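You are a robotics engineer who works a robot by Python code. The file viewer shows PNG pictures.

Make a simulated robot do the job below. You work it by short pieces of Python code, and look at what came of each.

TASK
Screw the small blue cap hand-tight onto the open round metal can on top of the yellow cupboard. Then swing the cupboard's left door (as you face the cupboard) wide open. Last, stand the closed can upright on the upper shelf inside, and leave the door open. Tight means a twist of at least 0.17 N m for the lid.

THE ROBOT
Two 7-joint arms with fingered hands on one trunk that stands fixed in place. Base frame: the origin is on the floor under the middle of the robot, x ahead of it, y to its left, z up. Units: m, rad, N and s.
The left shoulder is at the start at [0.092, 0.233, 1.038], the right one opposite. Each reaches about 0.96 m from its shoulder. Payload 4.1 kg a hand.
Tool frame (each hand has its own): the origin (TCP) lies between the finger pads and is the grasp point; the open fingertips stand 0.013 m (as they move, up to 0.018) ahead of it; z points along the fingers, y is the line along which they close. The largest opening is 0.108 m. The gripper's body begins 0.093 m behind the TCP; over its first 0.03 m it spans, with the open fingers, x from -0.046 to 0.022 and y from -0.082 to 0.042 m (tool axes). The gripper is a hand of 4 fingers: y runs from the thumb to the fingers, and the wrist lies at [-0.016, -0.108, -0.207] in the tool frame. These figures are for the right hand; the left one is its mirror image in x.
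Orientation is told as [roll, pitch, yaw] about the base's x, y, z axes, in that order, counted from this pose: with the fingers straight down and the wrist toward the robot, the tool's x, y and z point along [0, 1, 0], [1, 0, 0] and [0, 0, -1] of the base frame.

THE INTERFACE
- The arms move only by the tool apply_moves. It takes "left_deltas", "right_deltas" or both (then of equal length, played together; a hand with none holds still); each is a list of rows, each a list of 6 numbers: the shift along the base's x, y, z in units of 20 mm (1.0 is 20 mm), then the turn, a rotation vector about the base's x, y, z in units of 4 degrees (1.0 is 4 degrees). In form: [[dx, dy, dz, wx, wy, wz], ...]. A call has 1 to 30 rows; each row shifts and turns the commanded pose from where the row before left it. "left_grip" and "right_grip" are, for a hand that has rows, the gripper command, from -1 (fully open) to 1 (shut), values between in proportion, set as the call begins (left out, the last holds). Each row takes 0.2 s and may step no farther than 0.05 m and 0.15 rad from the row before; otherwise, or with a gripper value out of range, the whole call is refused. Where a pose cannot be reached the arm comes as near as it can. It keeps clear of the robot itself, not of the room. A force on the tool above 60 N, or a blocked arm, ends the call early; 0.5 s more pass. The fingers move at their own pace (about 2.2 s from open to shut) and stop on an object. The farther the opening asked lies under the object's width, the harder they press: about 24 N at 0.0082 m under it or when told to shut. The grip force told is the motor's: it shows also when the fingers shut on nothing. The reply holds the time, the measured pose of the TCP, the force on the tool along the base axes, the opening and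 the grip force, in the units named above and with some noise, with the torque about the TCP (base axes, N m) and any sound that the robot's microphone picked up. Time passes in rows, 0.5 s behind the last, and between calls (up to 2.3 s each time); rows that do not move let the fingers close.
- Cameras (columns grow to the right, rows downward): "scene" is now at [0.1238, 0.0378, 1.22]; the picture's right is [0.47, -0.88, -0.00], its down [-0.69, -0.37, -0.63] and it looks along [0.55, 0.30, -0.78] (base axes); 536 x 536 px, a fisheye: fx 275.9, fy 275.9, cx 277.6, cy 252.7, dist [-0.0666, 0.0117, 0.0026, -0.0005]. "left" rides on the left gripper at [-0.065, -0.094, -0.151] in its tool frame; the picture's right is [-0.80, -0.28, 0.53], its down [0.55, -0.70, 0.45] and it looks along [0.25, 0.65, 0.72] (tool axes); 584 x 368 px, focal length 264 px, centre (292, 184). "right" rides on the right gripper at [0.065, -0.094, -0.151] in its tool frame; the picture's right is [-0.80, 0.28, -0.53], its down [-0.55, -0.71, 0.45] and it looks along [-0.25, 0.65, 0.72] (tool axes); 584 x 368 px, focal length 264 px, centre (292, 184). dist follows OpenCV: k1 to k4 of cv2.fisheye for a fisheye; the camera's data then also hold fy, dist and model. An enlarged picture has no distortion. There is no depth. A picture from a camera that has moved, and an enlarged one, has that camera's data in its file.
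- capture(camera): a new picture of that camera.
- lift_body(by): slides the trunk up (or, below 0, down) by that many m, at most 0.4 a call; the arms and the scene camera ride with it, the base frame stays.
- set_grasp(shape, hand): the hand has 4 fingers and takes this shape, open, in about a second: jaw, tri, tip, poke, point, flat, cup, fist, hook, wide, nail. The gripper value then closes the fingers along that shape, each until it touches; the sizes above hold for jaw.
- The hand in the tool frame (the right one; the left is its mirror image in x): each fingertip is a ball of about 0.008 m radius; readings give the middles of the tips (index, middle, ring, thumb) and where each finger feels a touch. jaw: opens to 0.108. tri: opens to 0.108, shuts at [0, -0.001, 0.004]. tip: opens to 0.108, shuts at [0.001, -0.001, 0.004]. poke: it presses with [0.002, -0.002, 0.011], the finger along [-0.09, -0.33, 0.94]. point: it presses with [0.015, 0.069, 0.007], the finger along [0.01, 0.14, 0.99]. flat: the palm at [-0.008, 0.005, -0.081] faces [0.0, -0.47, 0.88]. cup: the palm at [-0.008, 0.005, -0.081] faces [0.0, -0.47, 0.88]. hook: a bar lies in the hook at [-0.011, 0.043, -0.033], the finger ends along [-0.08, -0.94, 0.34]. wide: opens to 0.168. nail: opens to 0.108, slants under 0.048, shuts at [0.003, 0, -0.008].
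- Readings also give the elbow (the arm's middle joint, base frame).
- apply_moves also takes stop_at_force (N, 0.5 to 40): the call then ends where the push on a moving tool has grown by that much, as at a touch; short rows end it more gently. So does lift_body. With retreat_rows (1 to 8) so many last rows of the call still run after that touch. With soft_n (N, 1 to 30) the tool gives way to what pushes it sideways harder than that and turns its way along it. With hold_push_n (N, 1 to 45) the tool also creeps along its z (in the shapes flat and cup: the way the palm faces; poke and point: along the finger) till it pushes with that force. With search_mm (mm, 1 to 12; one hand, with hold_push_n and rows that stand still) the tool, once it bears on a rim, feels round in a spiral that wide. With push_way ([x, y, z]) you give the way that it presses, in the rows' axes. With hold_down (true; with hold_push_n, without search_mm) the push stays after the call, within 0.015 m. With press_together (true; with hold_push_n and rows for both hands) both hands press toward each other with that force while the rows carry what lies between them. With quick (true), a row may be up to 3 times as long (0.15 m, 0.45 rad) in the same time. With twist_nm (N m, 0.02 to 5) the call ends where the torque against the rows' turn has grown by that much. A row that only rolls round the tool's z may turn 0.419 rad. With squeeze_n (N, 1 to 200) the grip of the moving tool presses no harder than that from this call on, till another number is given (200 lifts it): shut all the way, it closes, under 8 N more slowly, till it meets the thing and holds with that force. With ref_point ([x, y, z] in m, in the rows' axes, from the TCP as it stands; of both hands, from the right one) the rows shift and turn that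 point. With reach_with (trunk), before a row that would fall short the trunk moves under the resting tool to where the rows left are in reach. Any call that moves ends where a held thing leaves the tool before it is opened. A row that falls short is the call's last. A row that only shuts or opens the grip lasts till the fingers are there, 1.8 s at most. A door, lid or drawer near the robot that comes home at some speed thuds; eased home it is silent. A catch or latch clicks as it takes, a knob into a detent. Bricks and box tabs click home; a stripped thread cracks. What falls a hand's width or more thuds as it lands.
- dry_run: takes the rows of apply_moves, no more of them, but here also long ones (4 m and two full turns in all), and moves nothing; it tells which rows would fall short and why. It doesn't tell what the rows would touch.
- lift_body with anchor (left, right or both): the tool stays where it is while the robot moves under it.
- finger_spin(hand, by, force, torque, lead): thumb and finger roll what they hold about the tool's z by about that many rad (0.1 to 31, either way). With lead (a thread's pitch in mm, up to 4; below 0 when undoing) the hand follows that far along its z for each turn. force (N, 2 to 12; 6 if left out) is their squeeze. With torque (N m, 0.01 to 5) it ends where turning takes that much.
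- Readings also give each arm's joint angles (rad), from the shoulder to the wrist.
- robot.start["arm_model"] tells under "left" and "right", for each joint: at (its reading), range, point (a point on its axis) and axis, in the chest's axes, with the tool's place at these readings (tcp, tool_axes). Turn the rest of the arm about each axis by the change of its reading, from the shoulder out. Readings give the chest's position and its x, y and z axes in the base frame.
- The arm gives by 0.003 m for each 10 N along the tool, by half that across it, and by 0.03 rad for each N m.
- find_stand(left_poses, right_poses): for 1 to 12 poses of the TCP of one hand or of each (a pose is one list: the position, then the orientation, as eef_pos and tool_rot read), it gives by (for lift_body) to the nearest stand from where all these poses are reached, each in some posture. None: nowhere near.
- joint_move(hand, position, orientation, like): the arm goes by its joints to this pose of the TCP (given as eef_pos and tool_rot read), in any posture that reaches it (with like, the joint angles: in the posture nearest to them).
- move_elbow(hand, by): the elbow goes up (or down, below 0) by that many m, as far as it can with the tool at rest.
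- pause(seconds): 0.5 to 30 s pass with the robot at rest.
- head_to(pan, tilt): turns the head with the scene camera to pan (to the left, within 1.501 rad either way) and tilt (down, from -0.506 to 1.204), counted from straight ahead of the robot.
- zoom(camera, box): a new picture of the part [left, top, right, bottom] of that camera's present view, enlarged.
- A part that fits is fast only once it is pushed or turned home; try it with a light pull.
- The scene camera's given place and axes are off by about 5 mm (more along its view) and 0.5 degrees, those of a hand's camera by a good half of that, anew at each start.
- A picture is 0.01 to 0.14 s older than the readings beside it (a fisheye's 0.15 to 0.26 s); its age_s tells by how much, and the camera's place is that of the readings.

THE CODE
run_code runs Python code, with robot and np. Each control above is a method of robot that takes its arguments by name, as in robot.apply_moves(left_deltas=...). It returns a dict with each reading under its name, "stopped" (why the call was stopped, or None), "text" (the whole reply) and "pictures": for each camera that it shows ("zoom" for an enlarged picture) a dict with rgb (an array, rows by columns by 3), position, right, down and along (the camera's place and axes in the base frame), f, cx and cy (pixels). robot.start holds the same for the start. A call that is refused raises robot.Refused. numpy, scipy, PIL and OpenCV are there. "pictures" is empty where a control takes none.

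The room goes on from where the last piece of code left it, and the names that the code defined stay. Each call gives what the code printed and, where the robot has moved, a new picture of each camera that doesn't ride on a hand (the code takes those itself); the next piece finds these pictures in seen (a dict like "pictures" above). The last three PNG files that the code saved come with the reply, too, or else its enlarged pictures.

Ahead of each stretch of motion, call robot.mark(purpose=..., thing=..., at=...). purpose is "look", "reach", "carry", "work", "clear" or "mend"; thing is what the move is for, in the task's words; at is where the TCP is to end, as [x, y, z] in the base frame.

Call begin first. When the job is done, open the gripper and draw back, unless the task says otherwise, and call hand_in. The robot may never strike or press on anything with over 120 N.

Request:
begin()

```text
The code runs in /workdir/runs/start0.
time_s: 0.0
left_eef_pos: [0.4639, 0.3463, 1.2017]
left_tool_rot: [0.0, 0.003, 0.002]
left_force: [-0.2, 0.4, 0.0]
left_wrist_torque: [0.02, 0.01, -0.02]
left_opening: 0.1077
left_grip_force: 0.0
left_shape: jaw
left_fingertips: [[-0.0084, 0.0609, 0.0043], [0.0108, 0.0615, 0.004], [0.0276, 0.0621, 0.0007], [0.0076, -0.0613, 0.0018]]
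left_joint angles: [1.529, 1.464, -0.387, 1.691, -1.553, 2.011, -2.538]
left_elbow: [0.2556, 0.5593, 1.1623]
right_eef_pos: [0.6402, -0.2055, 1.1977]
right_tool_rot: [0.001, 0.002, 0.0]
right_force: [0.6, 0.1, -0.2]
right_wrist_torque: [0.03, -0.01, 0.0]
right_opening: 0.1077
right_grip_force: 0.2
right_shape: jaw
right_fingertips: [[0.0088, 0.0612, 0.0043], [-0.01, 0.0623, 0.0037], [-0.028, 0.0612, -0.0002], [-0.0068, -0.0609, 0.002]]
right_joint angles: [1.649, 0.934, -0.595, 1.709, 1.3, -2.002, 0.976]
right_elbow: [0.4082, -0.4187, 1.1537]
trunk travel left (down, up): [-0.525, 0.415]
chest position: [0.0045, 0.0011, 1.0176]
chest axes: [[1.0, 0.0004, -0.0038], [-0.0004, 1.0, -0.0008], [0.0038, 0.0008, 1.0]]
head pan, tilt: [0.489, 0.89]
at 0 s; pictures: scene
```

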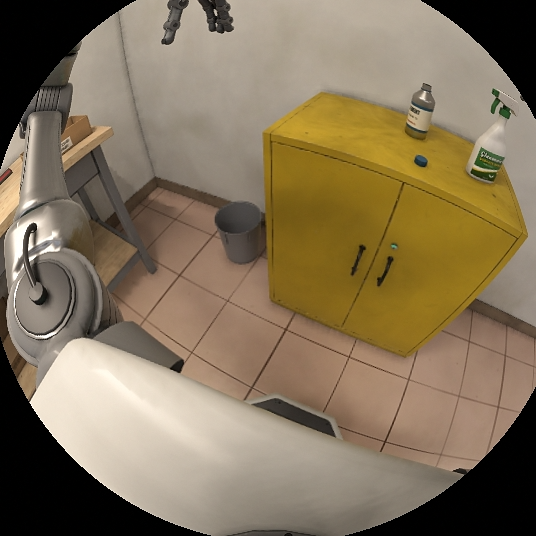

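```python
import pickle, json
from PIL import Image
print(robot.start.keys())
print(json.dumps(robot.start['arm_model'], default=lambda o: np.asarray(o).tolist()))
p=robot.start['pictures']['scene']
print({k:v for k,v in p.items() if k!='rgb'})
z=robot.zoom(camera='scene', box=[380,60,530,210])
print({k:v for k,v in z['pictures']['zoom'].items() if k!='rgb'})
Image.fromarray(z['pictures']['zoom']['rgb']).save('z1.png')
l=robot.capture(camera='left'); r=robot.capture(camera='right')
Image.fromarray(l['pictures']['left']['rgb']).save('l.png')
Image.fromarray(r['pictures']['right']['rgb']).save('r.png')
print({k:v for k,v in l['pictures']['left'].items() if k!='rgb'})
print({k:v for k,v in r['pictures']['right'].items() if k!='rgb'})
print(l.keys())
```

```text
dict_keys(['stopped', 'text', 'time_s', 'left_eef_pos', 'left_tool_rot', 'left_force', 'left_wrist_torque', 'left_opening', 'left_grip_force', 'left_shape', 'left_fingertips', 'left_joint angles', 'left_elbow', 'right_eef_pos', 'right_tool_rot', 'right_force', 'right_wrist_torque', 'right_opening', 'right_grip_force', 'right_shape', 'right_fingertips', 'right_joint angles', 'right_elbow', 'trunk travel left (down, up)', 'chest position', 'chest axes', 'head pan, tilt', 'pictures', 'arm_model'])
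{"left": {"at": [1.52838, 1.46485, -0.38816, 1.6907, -1.55299, 2.01027, -2.53684], "range": [[-1.15192, 2.96706], [-0.40143, 2.56563], [-2.56563, 2.56563], [0.03491, 2.51327], [-2.86234, 2.86234], [-2.00713, 2.00713], [-3.00197, 3.00197]], "point": [[0.0661, 0.1649, 0.0007], [0.0878, 0.2323, 0.0207], [0.133, 0.3337, 0.0503], [0.2505, 0.5572, 0.1455], [0.2995, 0.5288, 0.2401], [0.345, 0.3596, 0.3948], [0.3784, 0.3597, 0.3511]], "axis": [[0.0011, -0.9551, -0.2963], [0.0387, -0.296, 0.9544], [-0.3935, -0.8825, -0.2577], [0.8355, -0.2263, -0.5007], [-0.3336, 0.515, -0.7896], [0.4513, 0.8226, 0.3459], [-0.607, -0.0011, 0.7947]], "slides": [false, false, false, false, false, false, false], "tcp": [0.4546, 0.3437, 0.1885], "tool_axes": [[-0.0006, 1.0, 0.0009], [1.0, 0.0006, 0.0065], [0.0065, 0.0009, -1.0]]}, "right": {"at": [1.64881, 0.93305, -0.59568, 1.70868, 1.3001, -2.00172, 0.97564], "range": [[-1.15192, 2.96706], [-0.40143, 2.56563], [-2.56563, 2.56563], [0.03491, 2.51327], [-2.86234, 2.86234], [-2.00713, 2.00713], [-3.00197, 3.00197]], "point": [[0.0661, -0.1664, 0.0004], [0.0877, -0.2331, 0.0229], [0.1799, -0.2959, 0.0501], [0.4034, -0.421, 0.1353], [0.4456, -0.3556, 0.2135], [0.5224, -0.2234, 0.3903], [0.5557, -0.2234, 0.3466]], "axis": [[-0.0011, -0.9556, 0.2948], [0.0817, -0.2939, -0.9524], [0.8028, -0.5468, 0.2376], [-0.5347, -0.484, 0.6927], [0.1509, 0.7519, 0.6418], [0.6582, -0.5608, 0.5022], [0.6071, 0.0008, -0.7947]], "slides": [false, false, false, false, false, false, false], "tcp": [0.6319, -0.207, 0.1841], "tool_axes": [[-0.0003, 1.0, 0.0008], [1.0, 0.0003, 0.0066], [0.0066, 0.0008, -1.0]]}}
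{'position': array([0.1238, 0.0378, 1.22  ]), 'right': array([ 0.4705, -0.8824, -0.0011]), 'down': array([-0.6879, -0.366 , -0.6268]), 'along': array([ 0.5527,  0.2957, -0.7792]), 'f': 275.9, 'cx': 277.6, 'cy': 252.7, 'fy': 275.9, 'dist': array([-0.0666,  0.0117,  0.0026, -0.0005]), 'model': 'fisheye', 'age_s': 0.169}
{'position': array([0.1238, 0.0378, 1.22  ]), 'right': array([ 0.4705, -0.8824, -0.0011]), 'down': array([-0.6879, -0.366 , -0.6268]), 'along': array([ 0.5527,  0.2957, -0.7792]), 'f': 270.9, 'cx': -45.1, 'cy': 580.7, 'age_s': 0.169}
{'position': array([0.3698, 0.2795, 1.3524]), 'right': array([-0.2833, -0.7983, -0.5314]), 'down': array([-0.7068,  0.5483, -0.4469]), 'along': array([ 0.6482,  0.249 , -0.7196]), 'f': 264.5, 'cx': 292.0, 'cy': 184.0, 'age_s': 0.032}
{'position': array([ 0.5485, -0.1387,  1.3473]), 'right': array([ 0.285 , -0.7974,  0.5319]), 'down': array([-0.7063, -0.5499, -0.446 ]), 'along': array([ 0.648 , -0.2486, -0.7198]), 'f': 264.5, 'cx': 292.0, 'cy': 184.0, 'age_s': 0.031}
dict_keys(['stopped', 'text', 'taken', 'pictures'])
at 0 s; pictures: z1.png, l.png, r.png
```

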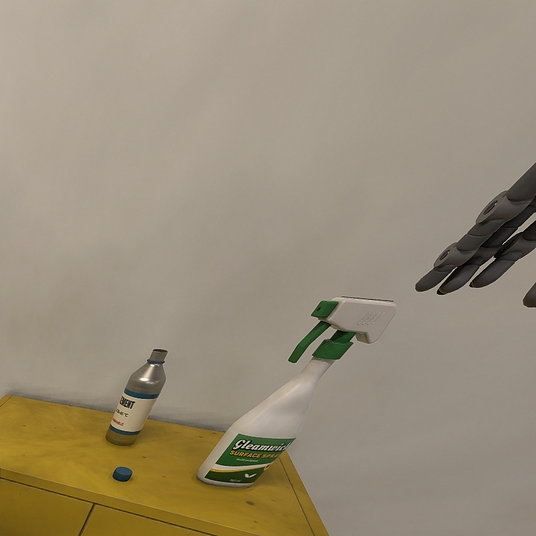

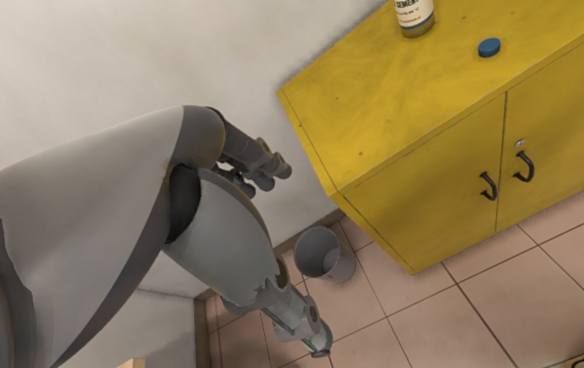

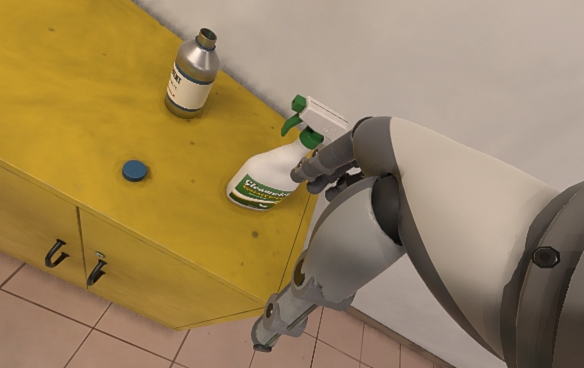

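```python
import cv2
from scipy.spatial.transform import Rotation as Rot
np.set_printoptions(precision=4, suppress=True, linewidth=160)
def ray(p,u,v):
    if p.get('model')=='fisheye':
        K=np.array([[p['f'],0,p['cx']],[0,p['fy'],p['cy']],[0,0,1]])
        x,y=(u-p['cx'])/p['f'],(v-p['cy'])/p['fy']
        td=np.hypot(x,y); k=p['dist']; t=td
        for i in range(30):
            f=t*(1+k[0]*t**2+k[1]*t**4+k[2]*t**6+k[3]*t**8)-td
            df=1+3*k[0]*t**2+5*k[1]*t**4+7*k[2]*t**6+9*k[3]*t**8
            t-=f/df
        c=np.array([np.sin(t)*x/max(td,1e-9),np.sin(t)*y/max(td,1e-9),np.cos(t)])
    else:
        c=np.array([(u-p['cx'])/p['f'],(v-p['cy'])/p['f'],1.])
    d=c[0]*np.array(p['right'])+c[1]*np.array(p['down'])+c[2]*np.array(p['along'])
    return np.array(p['position'],float), d/np.linalg.norm(d)
def proj(p,X):
    d=np.array(X,float)-p['position']
    c=np.array([d@p['right'],d@p['down'],d@p['along']])
    if p.get('model')=='fisheye':
        r=np.hypot(c[0],c[1]); t=np.arctan2(r,c[2]); k=p['dist']
        td=t*(1+k[0]*t**2+k[1]*t**4+k[2]*t**6+k[3]*t**8)
        return np.array([p['cx']+p['f']*td*c[0]/r,p['cy']+p['fy']*td*c[1]/r])
    return np.array([p['cx']+p['f']*c[0]/c[2],p['cy']+p['f']*c[1]/c[2]])
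def tri(*obs):
    A=np.zeros((3,3));b=np.zeros(3);rs=[]
    for p,u,v in obs:
        o,d=ray(p,u,v);M=np.eye(3)-np.outer(d,d);A+=M;b+=M@o;rs.append((o,M))
    X=np.linalg.solve(A,b)
    return X,[round(float(np.linalg.norm(M@(X-o))),4) for o,M in rs]
def onz(p,u,v,z):
    o,d=ray(p,u,v); return o+d*(z-o[2])/d[2]
def onplane(p,u,v,P,n):
    o,d=ray(p,u,v); n=np.array(n); return o+d*((np.array(P)-o)@n)/(d@n)
def save(p,name,scale=1,box=None):
    a=p['rgb'] 
    if box: a=a[box[1]:box[3],box[0]:box[2]]
    im=Image.fromarray(np.ascontiguousarray(a))
    if scale!=1: im=im.resize((int(im.width*scale),int(im.height*scale)),Image.BICUBIC)
    im.save(name)
S0=robot.start['pictures']['scene']; L0=l['pictures']['left']; R0=r['pictures']['right']
print('cap',tri((S0,421,159.5),(L0,489,46),(R0,135,169)))
print('can mouth',tri((S0,427.5,84.5),(R0,207,34)))
print('top FL',tri((S0,264,133),(L0,331,196)))
print('top BL',tri((S0,322,93),(L0,277,92)))
print('top FR',tri((S0,526,236),(R0,273,308)))
print('bottom FL',tri((S0,272,301),(L0,413,275)))
print('seam top',tri((S0,403,183),(L0,507,92),(R0,78,207)))
print('lock',tri((S0,394,246),(L0,520,143),(R0,100,255)))
za=robot.zoom(camera='right',box=[110,10,290,190])['pictures']['zoom']
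zb=robot.zoom(camera='right',box=[20,200,140,320])['pictures']['zoom']
zc=robot.zoom(camera='left',box=[450,120,560,230])['pictures']['zoom']
save(za,'a.png');save(zb,'b.png');save(zc,'c.png')
for z in (za,zb,zc): print({k:v for k,v in z.items() if k!='rgb'}, z['rgb'].shape)
```

```text
cap (array([ 0.7674, -0.0274,  0.918 ]), [0.0061, 0.0039, 0.003])
can mouth (array([ 0.952 , -0.0006,  1.0814]), [0.0045, 0.0045])
top FL (array([0.6779, 0.3677, 0.9078]), [0.0049, 0.0049])
top BL (array([1.1137, 0.3691, 0.9104]), [0.0067, 0.0067])
top FR (array([ 0.6827, -0.3505,  0.9027]), [0.0054, 0.0054])
bottom FL (array([0.6946, 0.3695, 0.0213]), [0.0051, 0.0051])
seam top (array([0.6874, 0.002 , 0.8777]), [0.0064, 0.004, 0.0034])
lock (array([ 0.6844, -0.0365,  0.6759]), [0.0057, 0.0039, 0.0028])
{'position': array([ 0.5485, -0.1387,  1.3473]), 'right': array([ 0.285 , -0.7974,  0.5319]), 'down': array([-0.7063, -0.5499, -0.446 ]), 'along': array([ 0.648 , -0.2486, -0.7198]), 'f': 540.7, 'cx': 480.1, 'cy': 355.7, 'age_s': 0.031} (368, 584, 3)
{'position': array([ 0.5485, -0.1387,  1.3473]), 'right': array([ 0.285 , -0.7974,  0.5319]), 'down': array([-0.7063, -0.5499, -0.446 ]), 'along': array([ 0.648 , -0.2486, -0.7198]), 'f': 811.1, 'cx': 895.5, 'cy': -49.1, 'age_s': 0.031} (368, 584, 3)
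{'position': array([0.3698, 0.2795, 1.3524]), 'right': array([-0.2833, -0.7983, -0.5314]), 'down': array([-0.7068,  0.5483, -0.4469]), 'along': array([ 0.6482,  0.249 , -0.7196]), 'f': 884.9, 'cx': -392.9, 'cy': 214.1, 'age_s': 0.032} (368, 584, 3)
at 0 s; pictures: a.png, b.png, c.png
```

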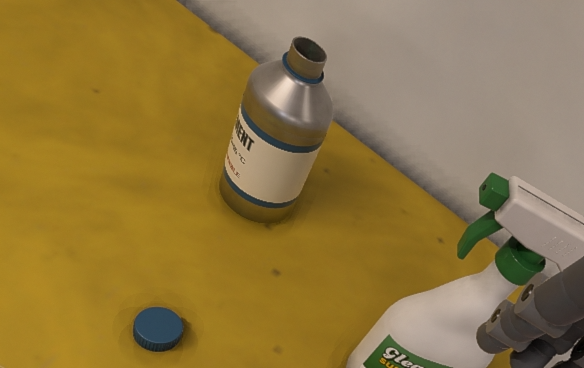

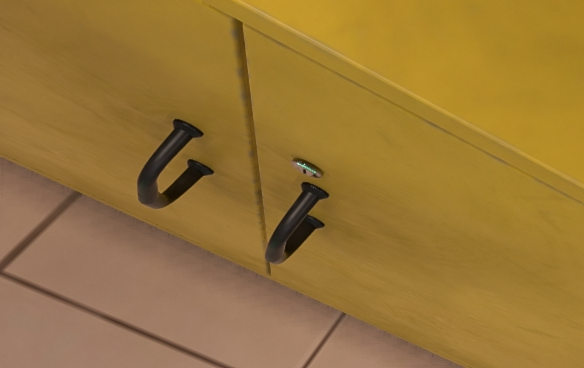

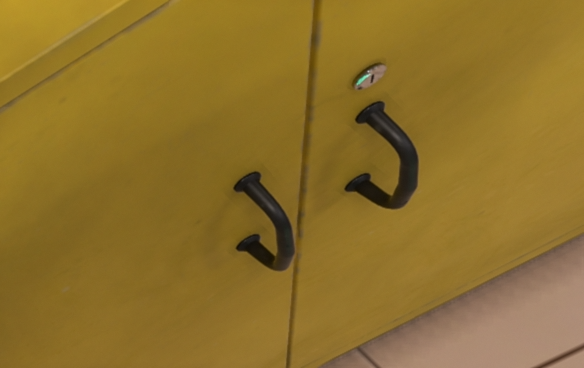

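```python
def Z(cam,box,name=None):
    z=robot.zoom(camera=cam,box=list(map(int,box)))['pictures']['zoom']
    if name: save(z,name)
    return z
print('Lh top',tri((zb,188,128),(zc,247,181)),'Lh bot',tri((zb,201,167),(zc,248,242)))
print('Rh top',tri((zb,315,189),(zc,370,112)),'Rh bot',tri((zb,313,221),(zc,357,182)))
print('lock',tri((zb,308,167),(zc,370,76)))
r1=Z('right',[159,15,255,75],'a.png')
r2=Z('right',[87,140,183,200],'b.png')
l1=Z('left',[441,17,537,77],'c.png')
```

```text
Lh top (array([0.6862, 0.0457, 0.6227]), [0.0011, 0.0011]) Lh bot (array([0.6864, 0.0461, 0.5139]), [0.0012, 0.0012])
Rh top (array([ 0.6858, -0.0451,  0.6238]), [0.0019, 0.0019]) Rh bot (array([ 0.6861, -0.0452,  0.5141]), [0.0012, 0.0012])
lock (array([ 0.6852, -0.0397,  0.6774]), [0.0021, 0.0021])
at 0 s; pictures: a.png, b.png, c.png
```

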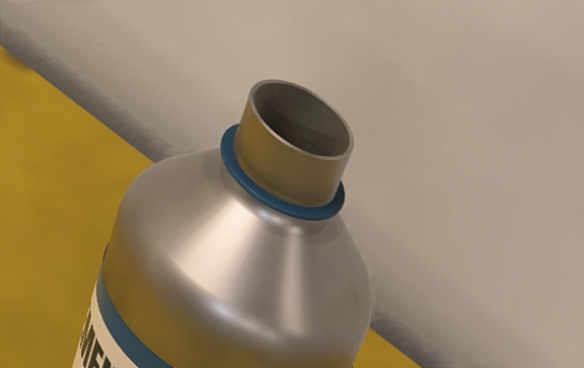

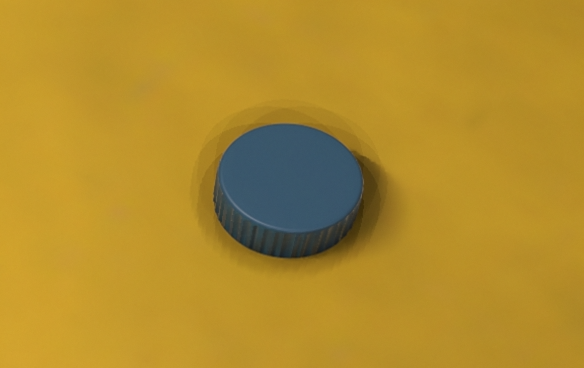

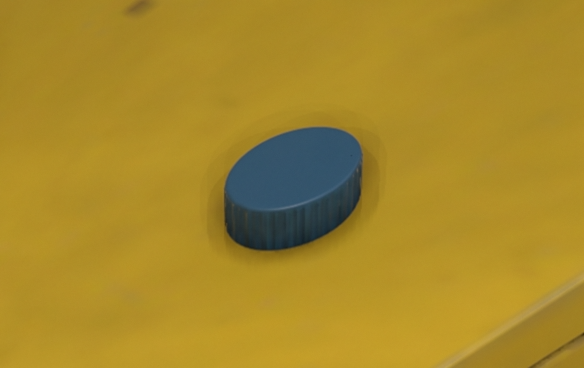

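```python
c,e=tri((r2,291,177),(l1,294,168)); print('cap top',c,e)
for p,pts in ((r2,[(219,174),(364,184),(285,124),(295,231)]),(l1,[(225,195),(362,150),(320,127),(268,210)])):
    for u,v in pts:
        X=onz(p,u,v,c[2]); print(X, np.linalg.norm(X-c))
# cap's height
for zz in (0.900,0.902,0.904,0.906,0.908):
    print(zz, np.linalg.norm((onz(r2,290,258,zz)-c)[:2]), np.linalg.norm((onz(l1,272,250,zz)-c)[:2]))
s1=Z('scene',[395,70,465,145],'a.png')
l2=Z('left',[365,0,461,60],'b.png')
r3=Z('right',[145,60,241,120],'c.png')
print({k:v for k,v in s1.items() if k!='rgb'})
```

```text
cap top [ 0.766  -0.0311  0.9227] [0.0006, 0.0006]
[ 0.7571 -0.0181  0.9227] 0.015731290510671722
[ 0.7758 -0.0449  0.9227] 0.016972853818882312
[ 0.7789 -0.0204  0.9227] 0.016694628041055478
[ 0.7542 -0.0407  0.9227] 0.015234786311329978
[ 0.7724 -0.015   0.9227] 0.017321850141619233
[ 0.7556 -0.0441  0.9227] 0.016677251333237744
[ 0.7731 -0.0452  0.9227] 0.0158106723773867
[ 0.7572 -0.0167  0.9227] 0.01687267255708897
0.9 0.011665174114931053 0.00954373455719861
0.902 0.012646195677469186 0.011462084189187698
0.904 0.013635347296776224 0.01346350371925354
0.906 0.01463098012794236 0.015515880400842525
0.908 0.01563185580519673 0.0176013979730222
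{'position': array([0.1238, 0.0378, 1.22  ]), 'right': array([ 0.4705, -0.8824, -0.0011]), 'down': array([-0.6879, -0.366 , -0.6268]), 'along': array([ 0.5527,  0.2957, -0.7792]), 'f': 840.3, 'cx': -409.6, 'cy': 916.2, 'age_s': 0.169}
at 0 s; pictures: a.png, b.png, c.png
```

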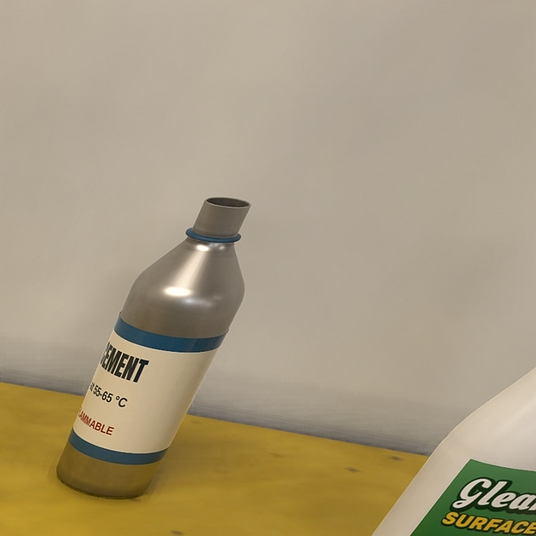

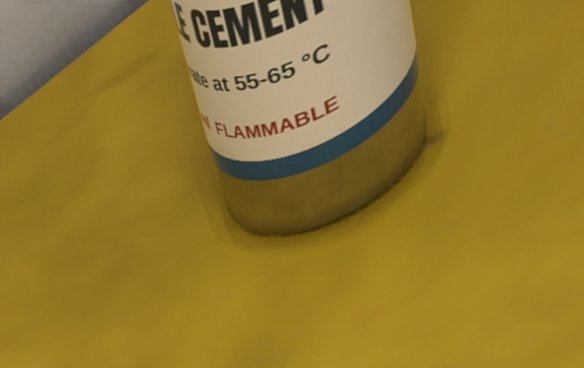

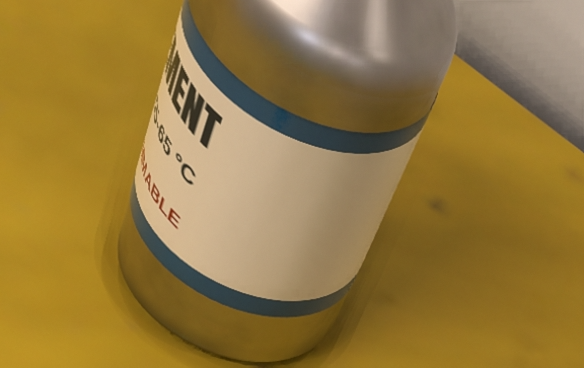

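```python
from scipy.optimize import least_squares
def sd(p,u,v,xy):
    o,d=ray(p,u,v); d2=d[:2]/np.linalg.norm(d[:2]); w=xy-o[:2]
    return d2[0]*w[1]-d2[1]*w[0]
obs=[(l2,213,150,-1),(l2,178,22,-1),(l2,418,60,1),(l2,410,5,1),(r3,133,190,-1),(r3,181,15,-1),(r3,417,138,1),(r3,357,275,1)]
f=lambda q:[sd(p,u,v,q[:2])-s*q[2] for p,u,v,s in obs]
res=least_squares(f,[0.95,0,0.03]);print(res.x,res.fun)
cx_=res.x[:2]
print([sd(s1,u,v,cx_) for u,v in((72,430),(119,314),(168,448),(224,336))])
# mouth
o,d=ray(r1,301,119)
for zz in (1.075,1.08,1.085,1.09): print(zz,onz(r1,301,119,zz), onz(s1,228,202,zz))
m=onz(r1,301,119,1.082)
for u,v in((250,95),(353,145),(272,80),(330,159)): print(np.linalg.norm(onz(r1,u,v,1.082)-m))
for zz in (0.904,0.907,0.91): print(zz, np.linalg.norm(onz(l2,330,225,zz)[:2]-cx_), np.linalg.norm(onz(r3,200,348,zz)[:2]-cx_))
# spray
print('spray nozzle',tri((S0,496,93),(R0,299,101)))
print('spray base', onz(R0,250,205,0.907),onz(S0,480,181,0.907), onz(R0,228,190,0.907),onz(R0,272,207,0.907))
print('spray back', tri((S0,520,104),(R0,349,124)))
print(robot.start['text'])
```

```text
[ 0.9518 -0.0064  0.0354] [-0.0001 -0.0002  0.0001  0.0003  0.0002  0.0002 -0.0002 -0.0001]
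[np.float64(-0.04539347736209037), np.float64(-0.046008771357177285), np.float64(0.025978691705027736), np.float64(0.025727522727880342)]
1.075 [ 0.959  -0.0039  1.075 ] [1.    0.001 1.075]
1.08 [ 0.9514 -0.0064  1.08  ] [0.9698 0.0023 1.08  ]
1.085 [ 0.9439 -0.0089  1.085 ] [0.9396 0.0035 1.085 ]
1.09 [ 0.9363 -0.0114  1.09  ] [0.9094 0.0048 1.09  ]
0.013000958050516214
0.013733815949234097
0.013179912936396898
0.013461477878042262
0.904 0.02793717683937056 0.03103738532118391
0.907 0.032072164063257524 0.03369431793468144
0.91 0.03621104786127386 0.03635206589627688
spray nozzle (array([ 0.8365, -0.1697,  1.162 ]), [0.001, 0.001])
spray base [ 0.8352 -0.2256  0.907 ] [ 0.826  -0.2123  0.907 ] [ 0.8372 -0.1736  0.907 ] [ 0.8599 -0.2689  0.907 ]
spray back (array([ 0.8552, -0.2457,  1.1688]), [0.0026, 0.0026])
time_s: 0.0
left_eef_pos: [0.4639, 0.3463, 1.2017]
left_tool_rot: [0.0, 0.003, 0.002]
left_force: [-0.2, 0.4, 0.0]
left_wrist_torque: [0.02, 0.01, -0.02]
left_opening: 0.1077
left_grip_force: 0.0
left_shape: jaw
left_fingertips: [[-0.0084, 0.0609, 0.0043], [0.0108, 0.0615, 0.004], [0.0276, 0.0621, 0.0007], [0.0076, -0.0613, 0.0018]]
left_joint angles: [1.529, 1.464, -0.387, 1.691, -1.553, 2.011, -2.538]
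left_elbow: [0.2556, 0.5593, 1.1623]
right_eef_pos: [0.6402, -0.2055, 1.1977]
right_tool_rot: [0.001, 0.002, 0.0]
right_force: [0.6, 0.1, -0.2]
right_wrist_torque: [0.03, -0.01, 0.0]
right_opening: 0.1077
right_grip_force: 0.2
right_shape: jaw
right_fingertips: [[0.0088, 0.0612, 0.0043], [-0.01, 0.0623, 0.0037], [-0.028, 0.0612, -0.0002], [-0.0068, -0.0609, 0.002]]
right_joint angles: [1.649, 0.934, -0.595, 1.709, 1.3, -2.002, 0.976]
right_elbow: [0.4082, -0.4187, 1.1537]
trunk travel left (down, up): [-0.525, 0.415]
chest position: [0.0045, 0.0011, 1.0176]
chest axes: [[1.0, 0.0004, -0.0038], [-0.0004, 1.0, -0.0008], [0.0038, 0.0008, 1.0]]
head pan, tilt: [0.489, 0.89]
at 0 s; pictures: none, as the robot has not moved
```

```python
AM=robot.start['arm_model']
R00=np.array([[0,1,0],[1,0,0],[0,0,-1.]]).T
def rpy2R(r): return Rot.from_euler('xyz',r).as_matrix()@R00
def R2rpy(R): return Rot.from_matrix(R@R00.T).as_euler('xyz')
def fk(h,q,chest,CA=None):
    m=AM[h]; R=np.eye(3); t=np.zeros(3); pts=[]
    for i in range(7):
        a=np.array(m['axis'][i]); a=a/np.linalg.norm(a); p=np.array(m['point'][i])
        pts.append(R@p+t)
        Ri=Rot.from_rotvec(a*(q[i]-m['at'][i])).as_matrix()
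        t=R@(p-Ri@p)+t; R=R@Ri
    P=R@np.array(m['tcp'])+t; Rt=R@np.array(m['tool_axes']).T
    C=np.array(robot.start['chest axes']).T if CA is None else np.array(CA).T
    return C@P+chest, C@Rt, np.array(pts)@C.T+chest
CH0=np.array(robot.start['chest position'])
for h in('left','right'):
    P,R,pts=fk(h,robot.start[h+'_joint angles'],CH0); print(P,R2rpy(R));print(pts)
def ik(h,P,R,q0,lift=0,w=0.02,mid=0.0):
    rg=np.array(AM[h]['range']); ch=CH0+[0,0,lift]; q0=np.clip(q0,rg[:,0]+1e-3,rg[:,1]-1e-3)
    qm=rg.mean(1); hw=(rg[:,1]-rg[:,0])/2
    def f(q):
        p,r_,_=fk(h,q,ch)
        return np.r_[(p-P)*10,Rot.from_matrix(r_@R.T).as_rotvec()*2,w*(q-q0),mid*((q-qm)/hw)**3]
    s=least_squares(f,q0,bounds=(rg[:,0],rg[:,1]))
    p,r_,pts=fk(h,s.x,ch)
    return s.x,np.linalg.norm(p-P),np.linalg.norm(Rot.from_matrix(r_@R.T).as_rotvec()),pts
def side(h,head,pitch=0,roll=0):
    # tool z horizontal along heading (deg), index finger on top; pitch>0 tips the fingers down
    z=np.array([1,0,0.]); y=np.array([0,-1. if h=='right' else 1.,0]); x=np.cross(y,z)
    return Rot.from_euler('xyz',[roll,pitch,head],degrees=True).as_matrix()@np.c_[x,y,z]
def down(yaw): return rpy2R([0,0,np.radians(yaw)])
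qL0=np.array(robot.start['left_joint angles']);qR0=np.array(robot.start['right_joint angles'])
for lift in(0,0.1,0.2):
    print('lift',lift)
    for hd in (25,35,45):
        q,e,er,pts=ik('right',np.array([0.958,0,1.0]),side('right',hd),qR0,lift,mid=0.03); print('R can',hd,q,round(e,4),round(er,3),pts[3],pts[5])
    for yw in(0,-20,-40,-60):
        q,e,er,pts=ik('left',np.array([0.766,-0.031,0.922]),down(yw),qL0,lift,mid=0.03); print('L cap',yw,q,round(e,4),round(er,3),pts[3])
        q,e,er,pts=ik('left',np.array([0.78,0.04,1.085]),down(yw),q,lift,mid=0.03); print('L scr',yw,q,round(e,4),round(er,3),pts[3])
print('base', onz(S0,255,400,0.3),onz(S0,335,425,0.3),onz(S0,255,400,0.0),onz(S0,335,425,0.0))
```

```text
[0.4594 0.3448 1.2044] [ 0.0009 -0.0035 -0.0011]
[[0.0705 0.166  1.0179]
 [0.0923 0.2334 1.0378]
 [0.1376 0.3348 1.0672]
 [0.2556 0.5584 1.1618]
 [0.3048 0.53   1.2563]
 [0.3505 0.3609 1.4111]
 [0.3837 0.361  1.3673]]
[ 0.637  -0.206   1.1999] [ 0.0005 -0.0037 -0.0003]
[[ 0.0707 -0.1653  1.0179]
 [ 0.0924 -0.2319  1.0404]
 [ 0.1846 -0.2948  1.0673]
 [ 0.4084 -0.4199  1.1519]
 [ 0.4508 -0.3545  1.2299]
 [ 0.5281 -0.2222  1.4065]
 [ 0.5613 -0.2223  1.3627]]
lift 0
R can 25 [ 1.2375  0.0617 -0.6083  0.6854 -0.7095 -0.8503  3.002 ] 0.0002 0.002 [ 0.4473 -0.1598  0.9084] [0.7245 0.0104 0.9843]
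R can 35 [ 1.1829  0.1313 -0.5955  0.7976 -0.6139 -0.6793  2.9015] 0.0002 0.001 [ 0.4474 -0.1915  0.8945] [ 0.7263 -0.0301  0.9842]
R can 45 [ 1.1327 -0.0602 -0.0394  0.8283 -0.5396 -0.4049  2.2462] 0.0002 0.002 [ 0.4278 -0.1415  0.8718] [ 0.7351 -0.0701  0.9842]
L cap 0 [ 1.6492  0.4799 -1.1314  1.0334 -2.0419  1.3579 -2.2417] 0.0 0.0 [0.4718 0.2587 1.0937]
L scr 0 [ 1.8905  0.6028 -1.2179  0.8214 -1.7623  1.4106 -2.5103] 0.0 0.0 [0.4431 0.2756 1.1929]
L cap -20 [ 1.5774  0.5197 -1.0495  1.0348 -1.9261  1.2288 -2.6458] 0.0 0.0 [0.4718 0.2822 1.0731]
L scr -20 [ 1.8147  0.6269 -1.1006  0.8019 -1.6596  1.3411 -2.9031] 0.0 0.0 [0.4488 0.2932 1.1712]
L cap -40 [ 1.6297  0.5876 -1.255   1.0228 -1.5762  1.0173 -3.002 ] 0.0051 0.055 [0.4667 0.2998 1.0941]
L scr -40 [ 1.7708  0.7204 -1.1218  0.9838 -1.5676  1.2158 -3.002 ] 0.0182 0.183 [0.443  0.3314 1.1628]
L cap -60 [ 1.6748  0.6692 -1.3884  1.2122 -1.5713  0.8436 -3.002 ] 0.0261 0.312 [0.4579 0.324  1.1152]
L scr -60 [ 1.7512  0.7971 -1.1521  1.1718 -1.5682  1.095  -3.002 ] 0.0401 0.444 [0.4342 0.3601 1.1611]
lift 0.1
R can 25 [ 1.1007 -0.1853  0.1353  0.5728 -1.501  -0.5537  3.002 ] 0.0068 0.053 [ 0.4079 -0.1056  0.9568] [0.7185 0.0039 0.998 ]
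R can 35 [ 1.059  -0.1167  0.0467  0.6123 -1.3969 -0.3723  3.002 ] 0.0023 0.019 [ 0.4109 -0.1314  0.9452] [ 0.7245 -0.0316  0.9891]
R can 45 [ 1.273  -0.3702  0.9316  0.8117 -0.0947 -0.1951  0.89  ] 0.0001 0.001 [ 0.3988 -0.0481  0.9967] [ 0.7353 -0.0702  0.9836]
L cap 0 [ 1.5137  0.4493 -1.1695  1.0779 -2.1491  1.2642 -2.1644] 0.0 0.0 [0.4753 0.2635 1.1368]
L scr 0 [ 1.7505  0.6368 -1.2473  1.0159 -1.8391  1.3132 -2.3632] 0.0 0.0 [0.4554 0.3036 1.2444]
L cap -20 [ 1.4485  0.4954 -1.1028  1.0759 -2.0159  1.1102 -2.5884] 0.0 0.0 [0.4721 0.2883 1.1191]
L scr -20 [ 1.6703  0.6669 -1.1447  0.9967 -1.7188  1.2155 -2.7828] 0.0 0.0 [0.4568 0.3237 1.2208]
L cap -40 [ 1.5362  0.5592 -1.3705  1.0333 -1.5826  0.8546 -3.002 ] 0.0034 0.038 [0.4703 0.3008 1.1517]
L scr -40 [ 1.662   0.7298 -1.2107  1.0769 -1.568   1.0821 -3.002 ] 0.0124 0.134 [0.45   0.3466 1.2218]
L cap -60 [ 1.6271  0.6267 -1.5711  1.2102 -1.573   0.6482 -3.002 ] 0.023 0.286 [0.4644 0.3156 1.1874]
L scr -60 [ 1.6961  0.8071 -1.3227  1.2581 -1.5691  0.9212 -3.002 ] 0.0335 0.398 [0.4379 0.3694 1.2375]
lift 0.2
R can 25 [ 1.0055 -0.199   0.1667  0.5487 -1.5481 -0.4865  3.002 ] 0.0219 0.163 [ 0.3917 -0.111   1.0265] [ 0.7076 -0.0093  1.0307]
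R can 35 [ 0.9809 -0.1603  0.1792  0.5683 -1.5439 -0.2897  3.002 ] 0.0172 0.131 [ 0.3932 -0.1275  1.0193] [ 0.7136 -0.0412  1.0232]
R can 45 [ 1.1382 -0.2669  0.7189  0.6616  0.5486 -0.0515  0.4458] 0.0001 0.001 [ 0.4037 -0.0904  1.0611] [ 0.7353 -0.0701  0.9835]
L cap 0 [ 1.3908  0.391  -1.2172  1.0363 -2.2533  1.1477 -2.1163] 0.0 0.0 [0.4717 0.2567 1.1812]
L scr 0 [ 1.6247  0.6283 -1.2947  1.1099 -1.9314  1.2066 -2.253 ] 0.0 0.0 [0.4635 0.315  1.2953]
L cap -20 [ 1.3341  0.4422 -1.1638  1.0304 -2.0974  0.9731 -2.5635] 0.0 0.0 [0.4671 0.2823 1.1672]
L scr -20 [ 1.5494  0.6663 -1.2127  1.0887 -1.7872  1.078  -2.7003] 0.0 0.0 [0.4605 0.3372 1.2737]
L cap -40 [ 1.4507  0.4993 -1.4971  0.9821 -1.5861  0.6829 -3.002 ] 0.0036 0.04 [0.4712 0.2899 1.2081]
L scr -40 [ 1.5729  0.7188 -1.3322  1.1209 -1.5687  0.9171 -3.002 ] 0.0092 0.105 [0.4545 0.3529 1.2844]
L cap -60 [ 1.5678  0.5463 -1.7417  1.1464 -1.5747  0.458  -3.002 ] 0.0217 0.272 [0.4712 0.2956 1.2512]
L scr -60 [ 1.6635  0.7851 -1.527   1.2925 -1.5704  0.7129 -3.002 ] 0.0288 0.361 [0.4439 0.3666 1.3178]
base [0.1963 0.1614 0.3   ] [ 0.2318 -0.1141  0.3   ] [0.22   0.2017 0.    ] [ 0.267  -0.1636  0.    ]
at 0 s; pictures: none, as the robot has not moved
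```

```python
from scipy.interpolate import CubicSpline, PchipInterpolator
from scipy.spatial.transform import RotationSpline
ST=dict(robot.start)
def upd(r,show=True):
    ST.update({k:v for k,v in r.items() if k not in('pictures',)})
    if show: print(r['text'])
    return r
def pose(h): return np.array(ST[h+'_eef_pos'],float), rpy2R(ST[h+'_tool_rot'])
def path(wps,n=None,v=0.035,w=0.12,ease=True):
    # wps: list of (P,R), first is the start. returns n+1 poses on a smooth curve
    P=np.array([a for a,b in wps]); Rs=Rot.from_matrix([b for a,b in wps])
    seg=[max(np.linalg.norm(P[i+1]-P[i])/v,(Rs[i+1]*Rs[i].inv()).magnitude()/w,1e-3) for i in range(len(P)-1)]
    t=np.r_[0,np.cumsum(seg)]
    if n is None: n=max(2,int(np.ceil(t[-1]*(1.2 if ease else 1))))
    u=np.linspace(0,1,n+1)
    if ease:
        a=0.2; uu=np.linspace(0,1,1001); vel=np.minimum(1,np.minimum(uu+.03,1.03-uu)/a); s=np.cumsum(vel); s=(s-s[0])/(s[-1]-s[0]); u=np.interp(u,uu,s)
    tt=u*t[-1]
    Pp=PchipInterpolator(t,P)(tt)
    rv=(Rs*Rs[0].inv()).as_rotvec()
    Rr=(Rot.from_rotvec(PchipInterpolator(t,rv)(tt))*Rs[0]).as_matrix()
    return list(zip(Pp,Rr))
def rows(ps):
    out=[]
    for (p0,r0),(p1,r1) in zip(ps[:-1],ps[1:]):
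        out.append(list(map(float,np.r_[(p1-p0)/0.02,Rot.from_matrix(r1@r0.T).as_rotvec()/np.radians(4)])))
    return out
def chk(rw):
    a=np.array(rw); return len(a), round(np.linalg.norm(a[:,:3],axis=1).max()*0.02,4), round(np.linalg.norm(a[:,3:],axis=1).max()*np.radians(4),3)
def track(h,ps,q,lift=0,every=3,mid=0.02):
    for i,(P,R) in enumerate(ps):
        q,e,er,pts=ik(h,P,R,q,lift,w=0.05,mid=mid)
        if i%every==0 or i==len(ps)-1: print(i,P,q.round(2),round(e,4),round(er,3),'elb',pts[3].round(3),'wr',pts[5].round(3))
    return q
pr=path([pose('right'),(np.array([0.76,-0.06,1.10]),side('right',25,25,-15)),(np.array([0.88,-0.035,1.02]),side('right',35)),(np.array([0.958,-0.001,1.005]),side('right',40))])
print(chk(rows(pr))); track('right',pr,qR0); track('right',pr,qR0,0.1)
d=robot.dry_run(right_deltas=rows(pr)); print(d)
pl=path([pose('left'),(np.array([0.766,-0.031,0.975]),down(0))])
d=robot.dry_run(left_deltas=rows(pl)); print(d)
sp=Z('right',[205,85,365,215],'a.png')
```

```text
(23, np.float64(0.0357), np.float64(0.142))
0 [ 0.6402 -0.2055  1.1977] [ 1.67  0.96 -0.66  1.7   1.34 -1.95  0.98] 0.0 0.0 elb [ 0.401 -0.426  1.161] wr [ 0.532 -0.222  1.405]
3 [ 0.6424 -0.1829  1.1948] [ 1.73  1.04 -0.82  1.85  1.28 -1.82  1.26] 0.0 0.0 elb [ 0.384 -0.441  1.177] wr [ 0.504 -0.192  1.383]
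6 [ 0.6589 -0.1417  1.18  ] [ 1.74  1.02 -0.99  2.02  1.02 -1.78  1.77] 0.0 0.0 elb [ 0.391 -0.433  1.176] wr [ 0.475 -0.136  1.325]
9 [ 0.6892 -0.1057  1.1551] [ 1.71  0.93 -1.14  2.06  0.73 -1.8   2.2 ] 0.0 0.0 elb [ 0.413 -0.409  1.156] wr [ 0.48  -0.089  1.258]
12 [ 0.7289 -0.0765  1.1238] [ 1.61  0.83 -1.21  1.99  0.46 -1.76  2.51] 0.0 0.0 elb [ 0.438 -0.385  1.112] wr [ 0.505 -0.061  1.192]
15 [ 0.7768 -0.0545  1.0865] [ 1.43  0.73 -1.17  1.86  0.19 -1.57  2.71] 0.0 0.0 elb [ 0.45  -0.373  1.038] wr [ 0.546 -0.06   1.124]
18 [ 0.8599 -0.0399  1.0281] [ 1.18  0.55 -1.03  1.48 -0.23 -1.13  2.99] 0.0 0.0 elb [ 0.446 -0.337  0.926] wr [ 0.628 -0.068  1.017]
21 [ 0.9356 -0.0122  1.0072] [ 1.18  0.33 -0.87  1.03 -0.4  -0.77  3.  ] 0.0 0.0 elb [ 0.453 -0.259  0.906] wr [ 0.706 -0.055  0.99 ]
23 [ 0.958 -0.001  1.005] [ 1.21  0.24 -0.77  0.85 -0.46 -0.63  2.97] 0.0 0.0 elb [ 0.455 -0.226  0.909] wr [ 0.73  -0.051  0.989]
0 [ 0.6402 -0.2055  1.1977] [ 1.45  1.   -0.65  1.93  1.27 -1.86  1.08] 0.0 0.0 elb [ 0.398 -0.459  1.195] wr [ 0.533 -0.222  1.405]
3 [ 0.6424 -0.1829  1.1948] [ 1.5   1.05 -0.8   2.05  1.16 -1.77  1.37] 0.0 0.0 elb [ 0.388 -0.467  1.211] wr [ 0.504 -0.192  1.383]
6 [ 0.6589 -0.1417  1.18  ] [ 1.51  0.99 -0.98  2.18  0.83 -1.8   1.86] 0.0 0.0 elb [ 0.404 -0.448  1.203] wr [ 0.475 -0.136  1.325]
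9 [ 0.6892 -0.1057  1.1551] [ 1.47  0.87 -1.13  2.15  0.5  -1.84  2.24] 0.0 0.0 elb [ 0.429 -0.415  1.171] wr [ 0.48  -0.089  1.258]
12 [ 0.7289 -0.0765  1.1238] [ 1.36  0.75 -1.18  2.02  0.21 -1.78  2.5 ] 0.0 0.0 elb [ 0.444 -0.385  1.115] wr [ 0.505 -0.061  1.192]
15 [ 0.7768 -0.0545  1.0865] [ 1.19  0.64 -1.13  1.83 -0.06 -1.54  2.68] 0.0 0.0 elb [ 0.439 -0.369  1.041] wr [ 0.546 -0.06   1.124]
18 [ 0.8599 -0.0399  1.0281] [ 0.97  0.42 -0.92  1.37 -0.49 -1.01  3.  ] 0.0001 0.001 elb [ 0.415 -0.315  0.94 ] wr [ 0.628 -0.068  1.017]
21 [ 0.9356 -0.0122  1.0072] [ 0.99  0.11 -0.5   0.85 -0.86 -0.54  3.  ] 0.0002 0.002 elb [ 0.415 -0.206  0.927] wr [ 0.706 -0.055  0.99 ]
23 [ 0.958 -0.001  1.005] [ 1.05 -0.04 -0.11  0.63 -1.23 -0.32  3.  ] 0.0007 0.006 elb [ 0.417 -0.155  0.944] wr [ 0.729 -0.051  0.99 ]
{'stopped': None, 'text': 'every row is in reach\nright fingertips at the last pose, as now bent (base frame): [[1.0, -0.046, 1.014], [1.0, -0.047, 0.995], [0.997, -0.049, 0.977], [0.92, 0.047, 0.998]]', 'every row is in reach': '', 'right fingertips at the last pose, as now bent (base frame)': [[1.0, -0.046, 1.014], [1.0, -0.047, 0.995], [0.997, -0.049, 0.977], [0.92, 0.047, 0.998]], 'pictures': {}}
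{'stopped': None, 'text': 'every row is in reach\nleft fingertips at the last pose, as now bent (base frame): [[0.826, -0.042, 0.973], [0.827, -0.023, 0.973], [0.827, -0.005, 0.977], [0.704, -0.026, 0.975]]', 'every row is in reach': '', 'left fingertips at the last pose, as now bent (base frame)': [[0.826, -0.042, 0.973], [0.827, -0.023, 0.973], [0.827, -0.005, 0.977], [0.704, -0.026, 0.975]], 'pictures': {}}
at 0 s; pictures: scene, a.png
```

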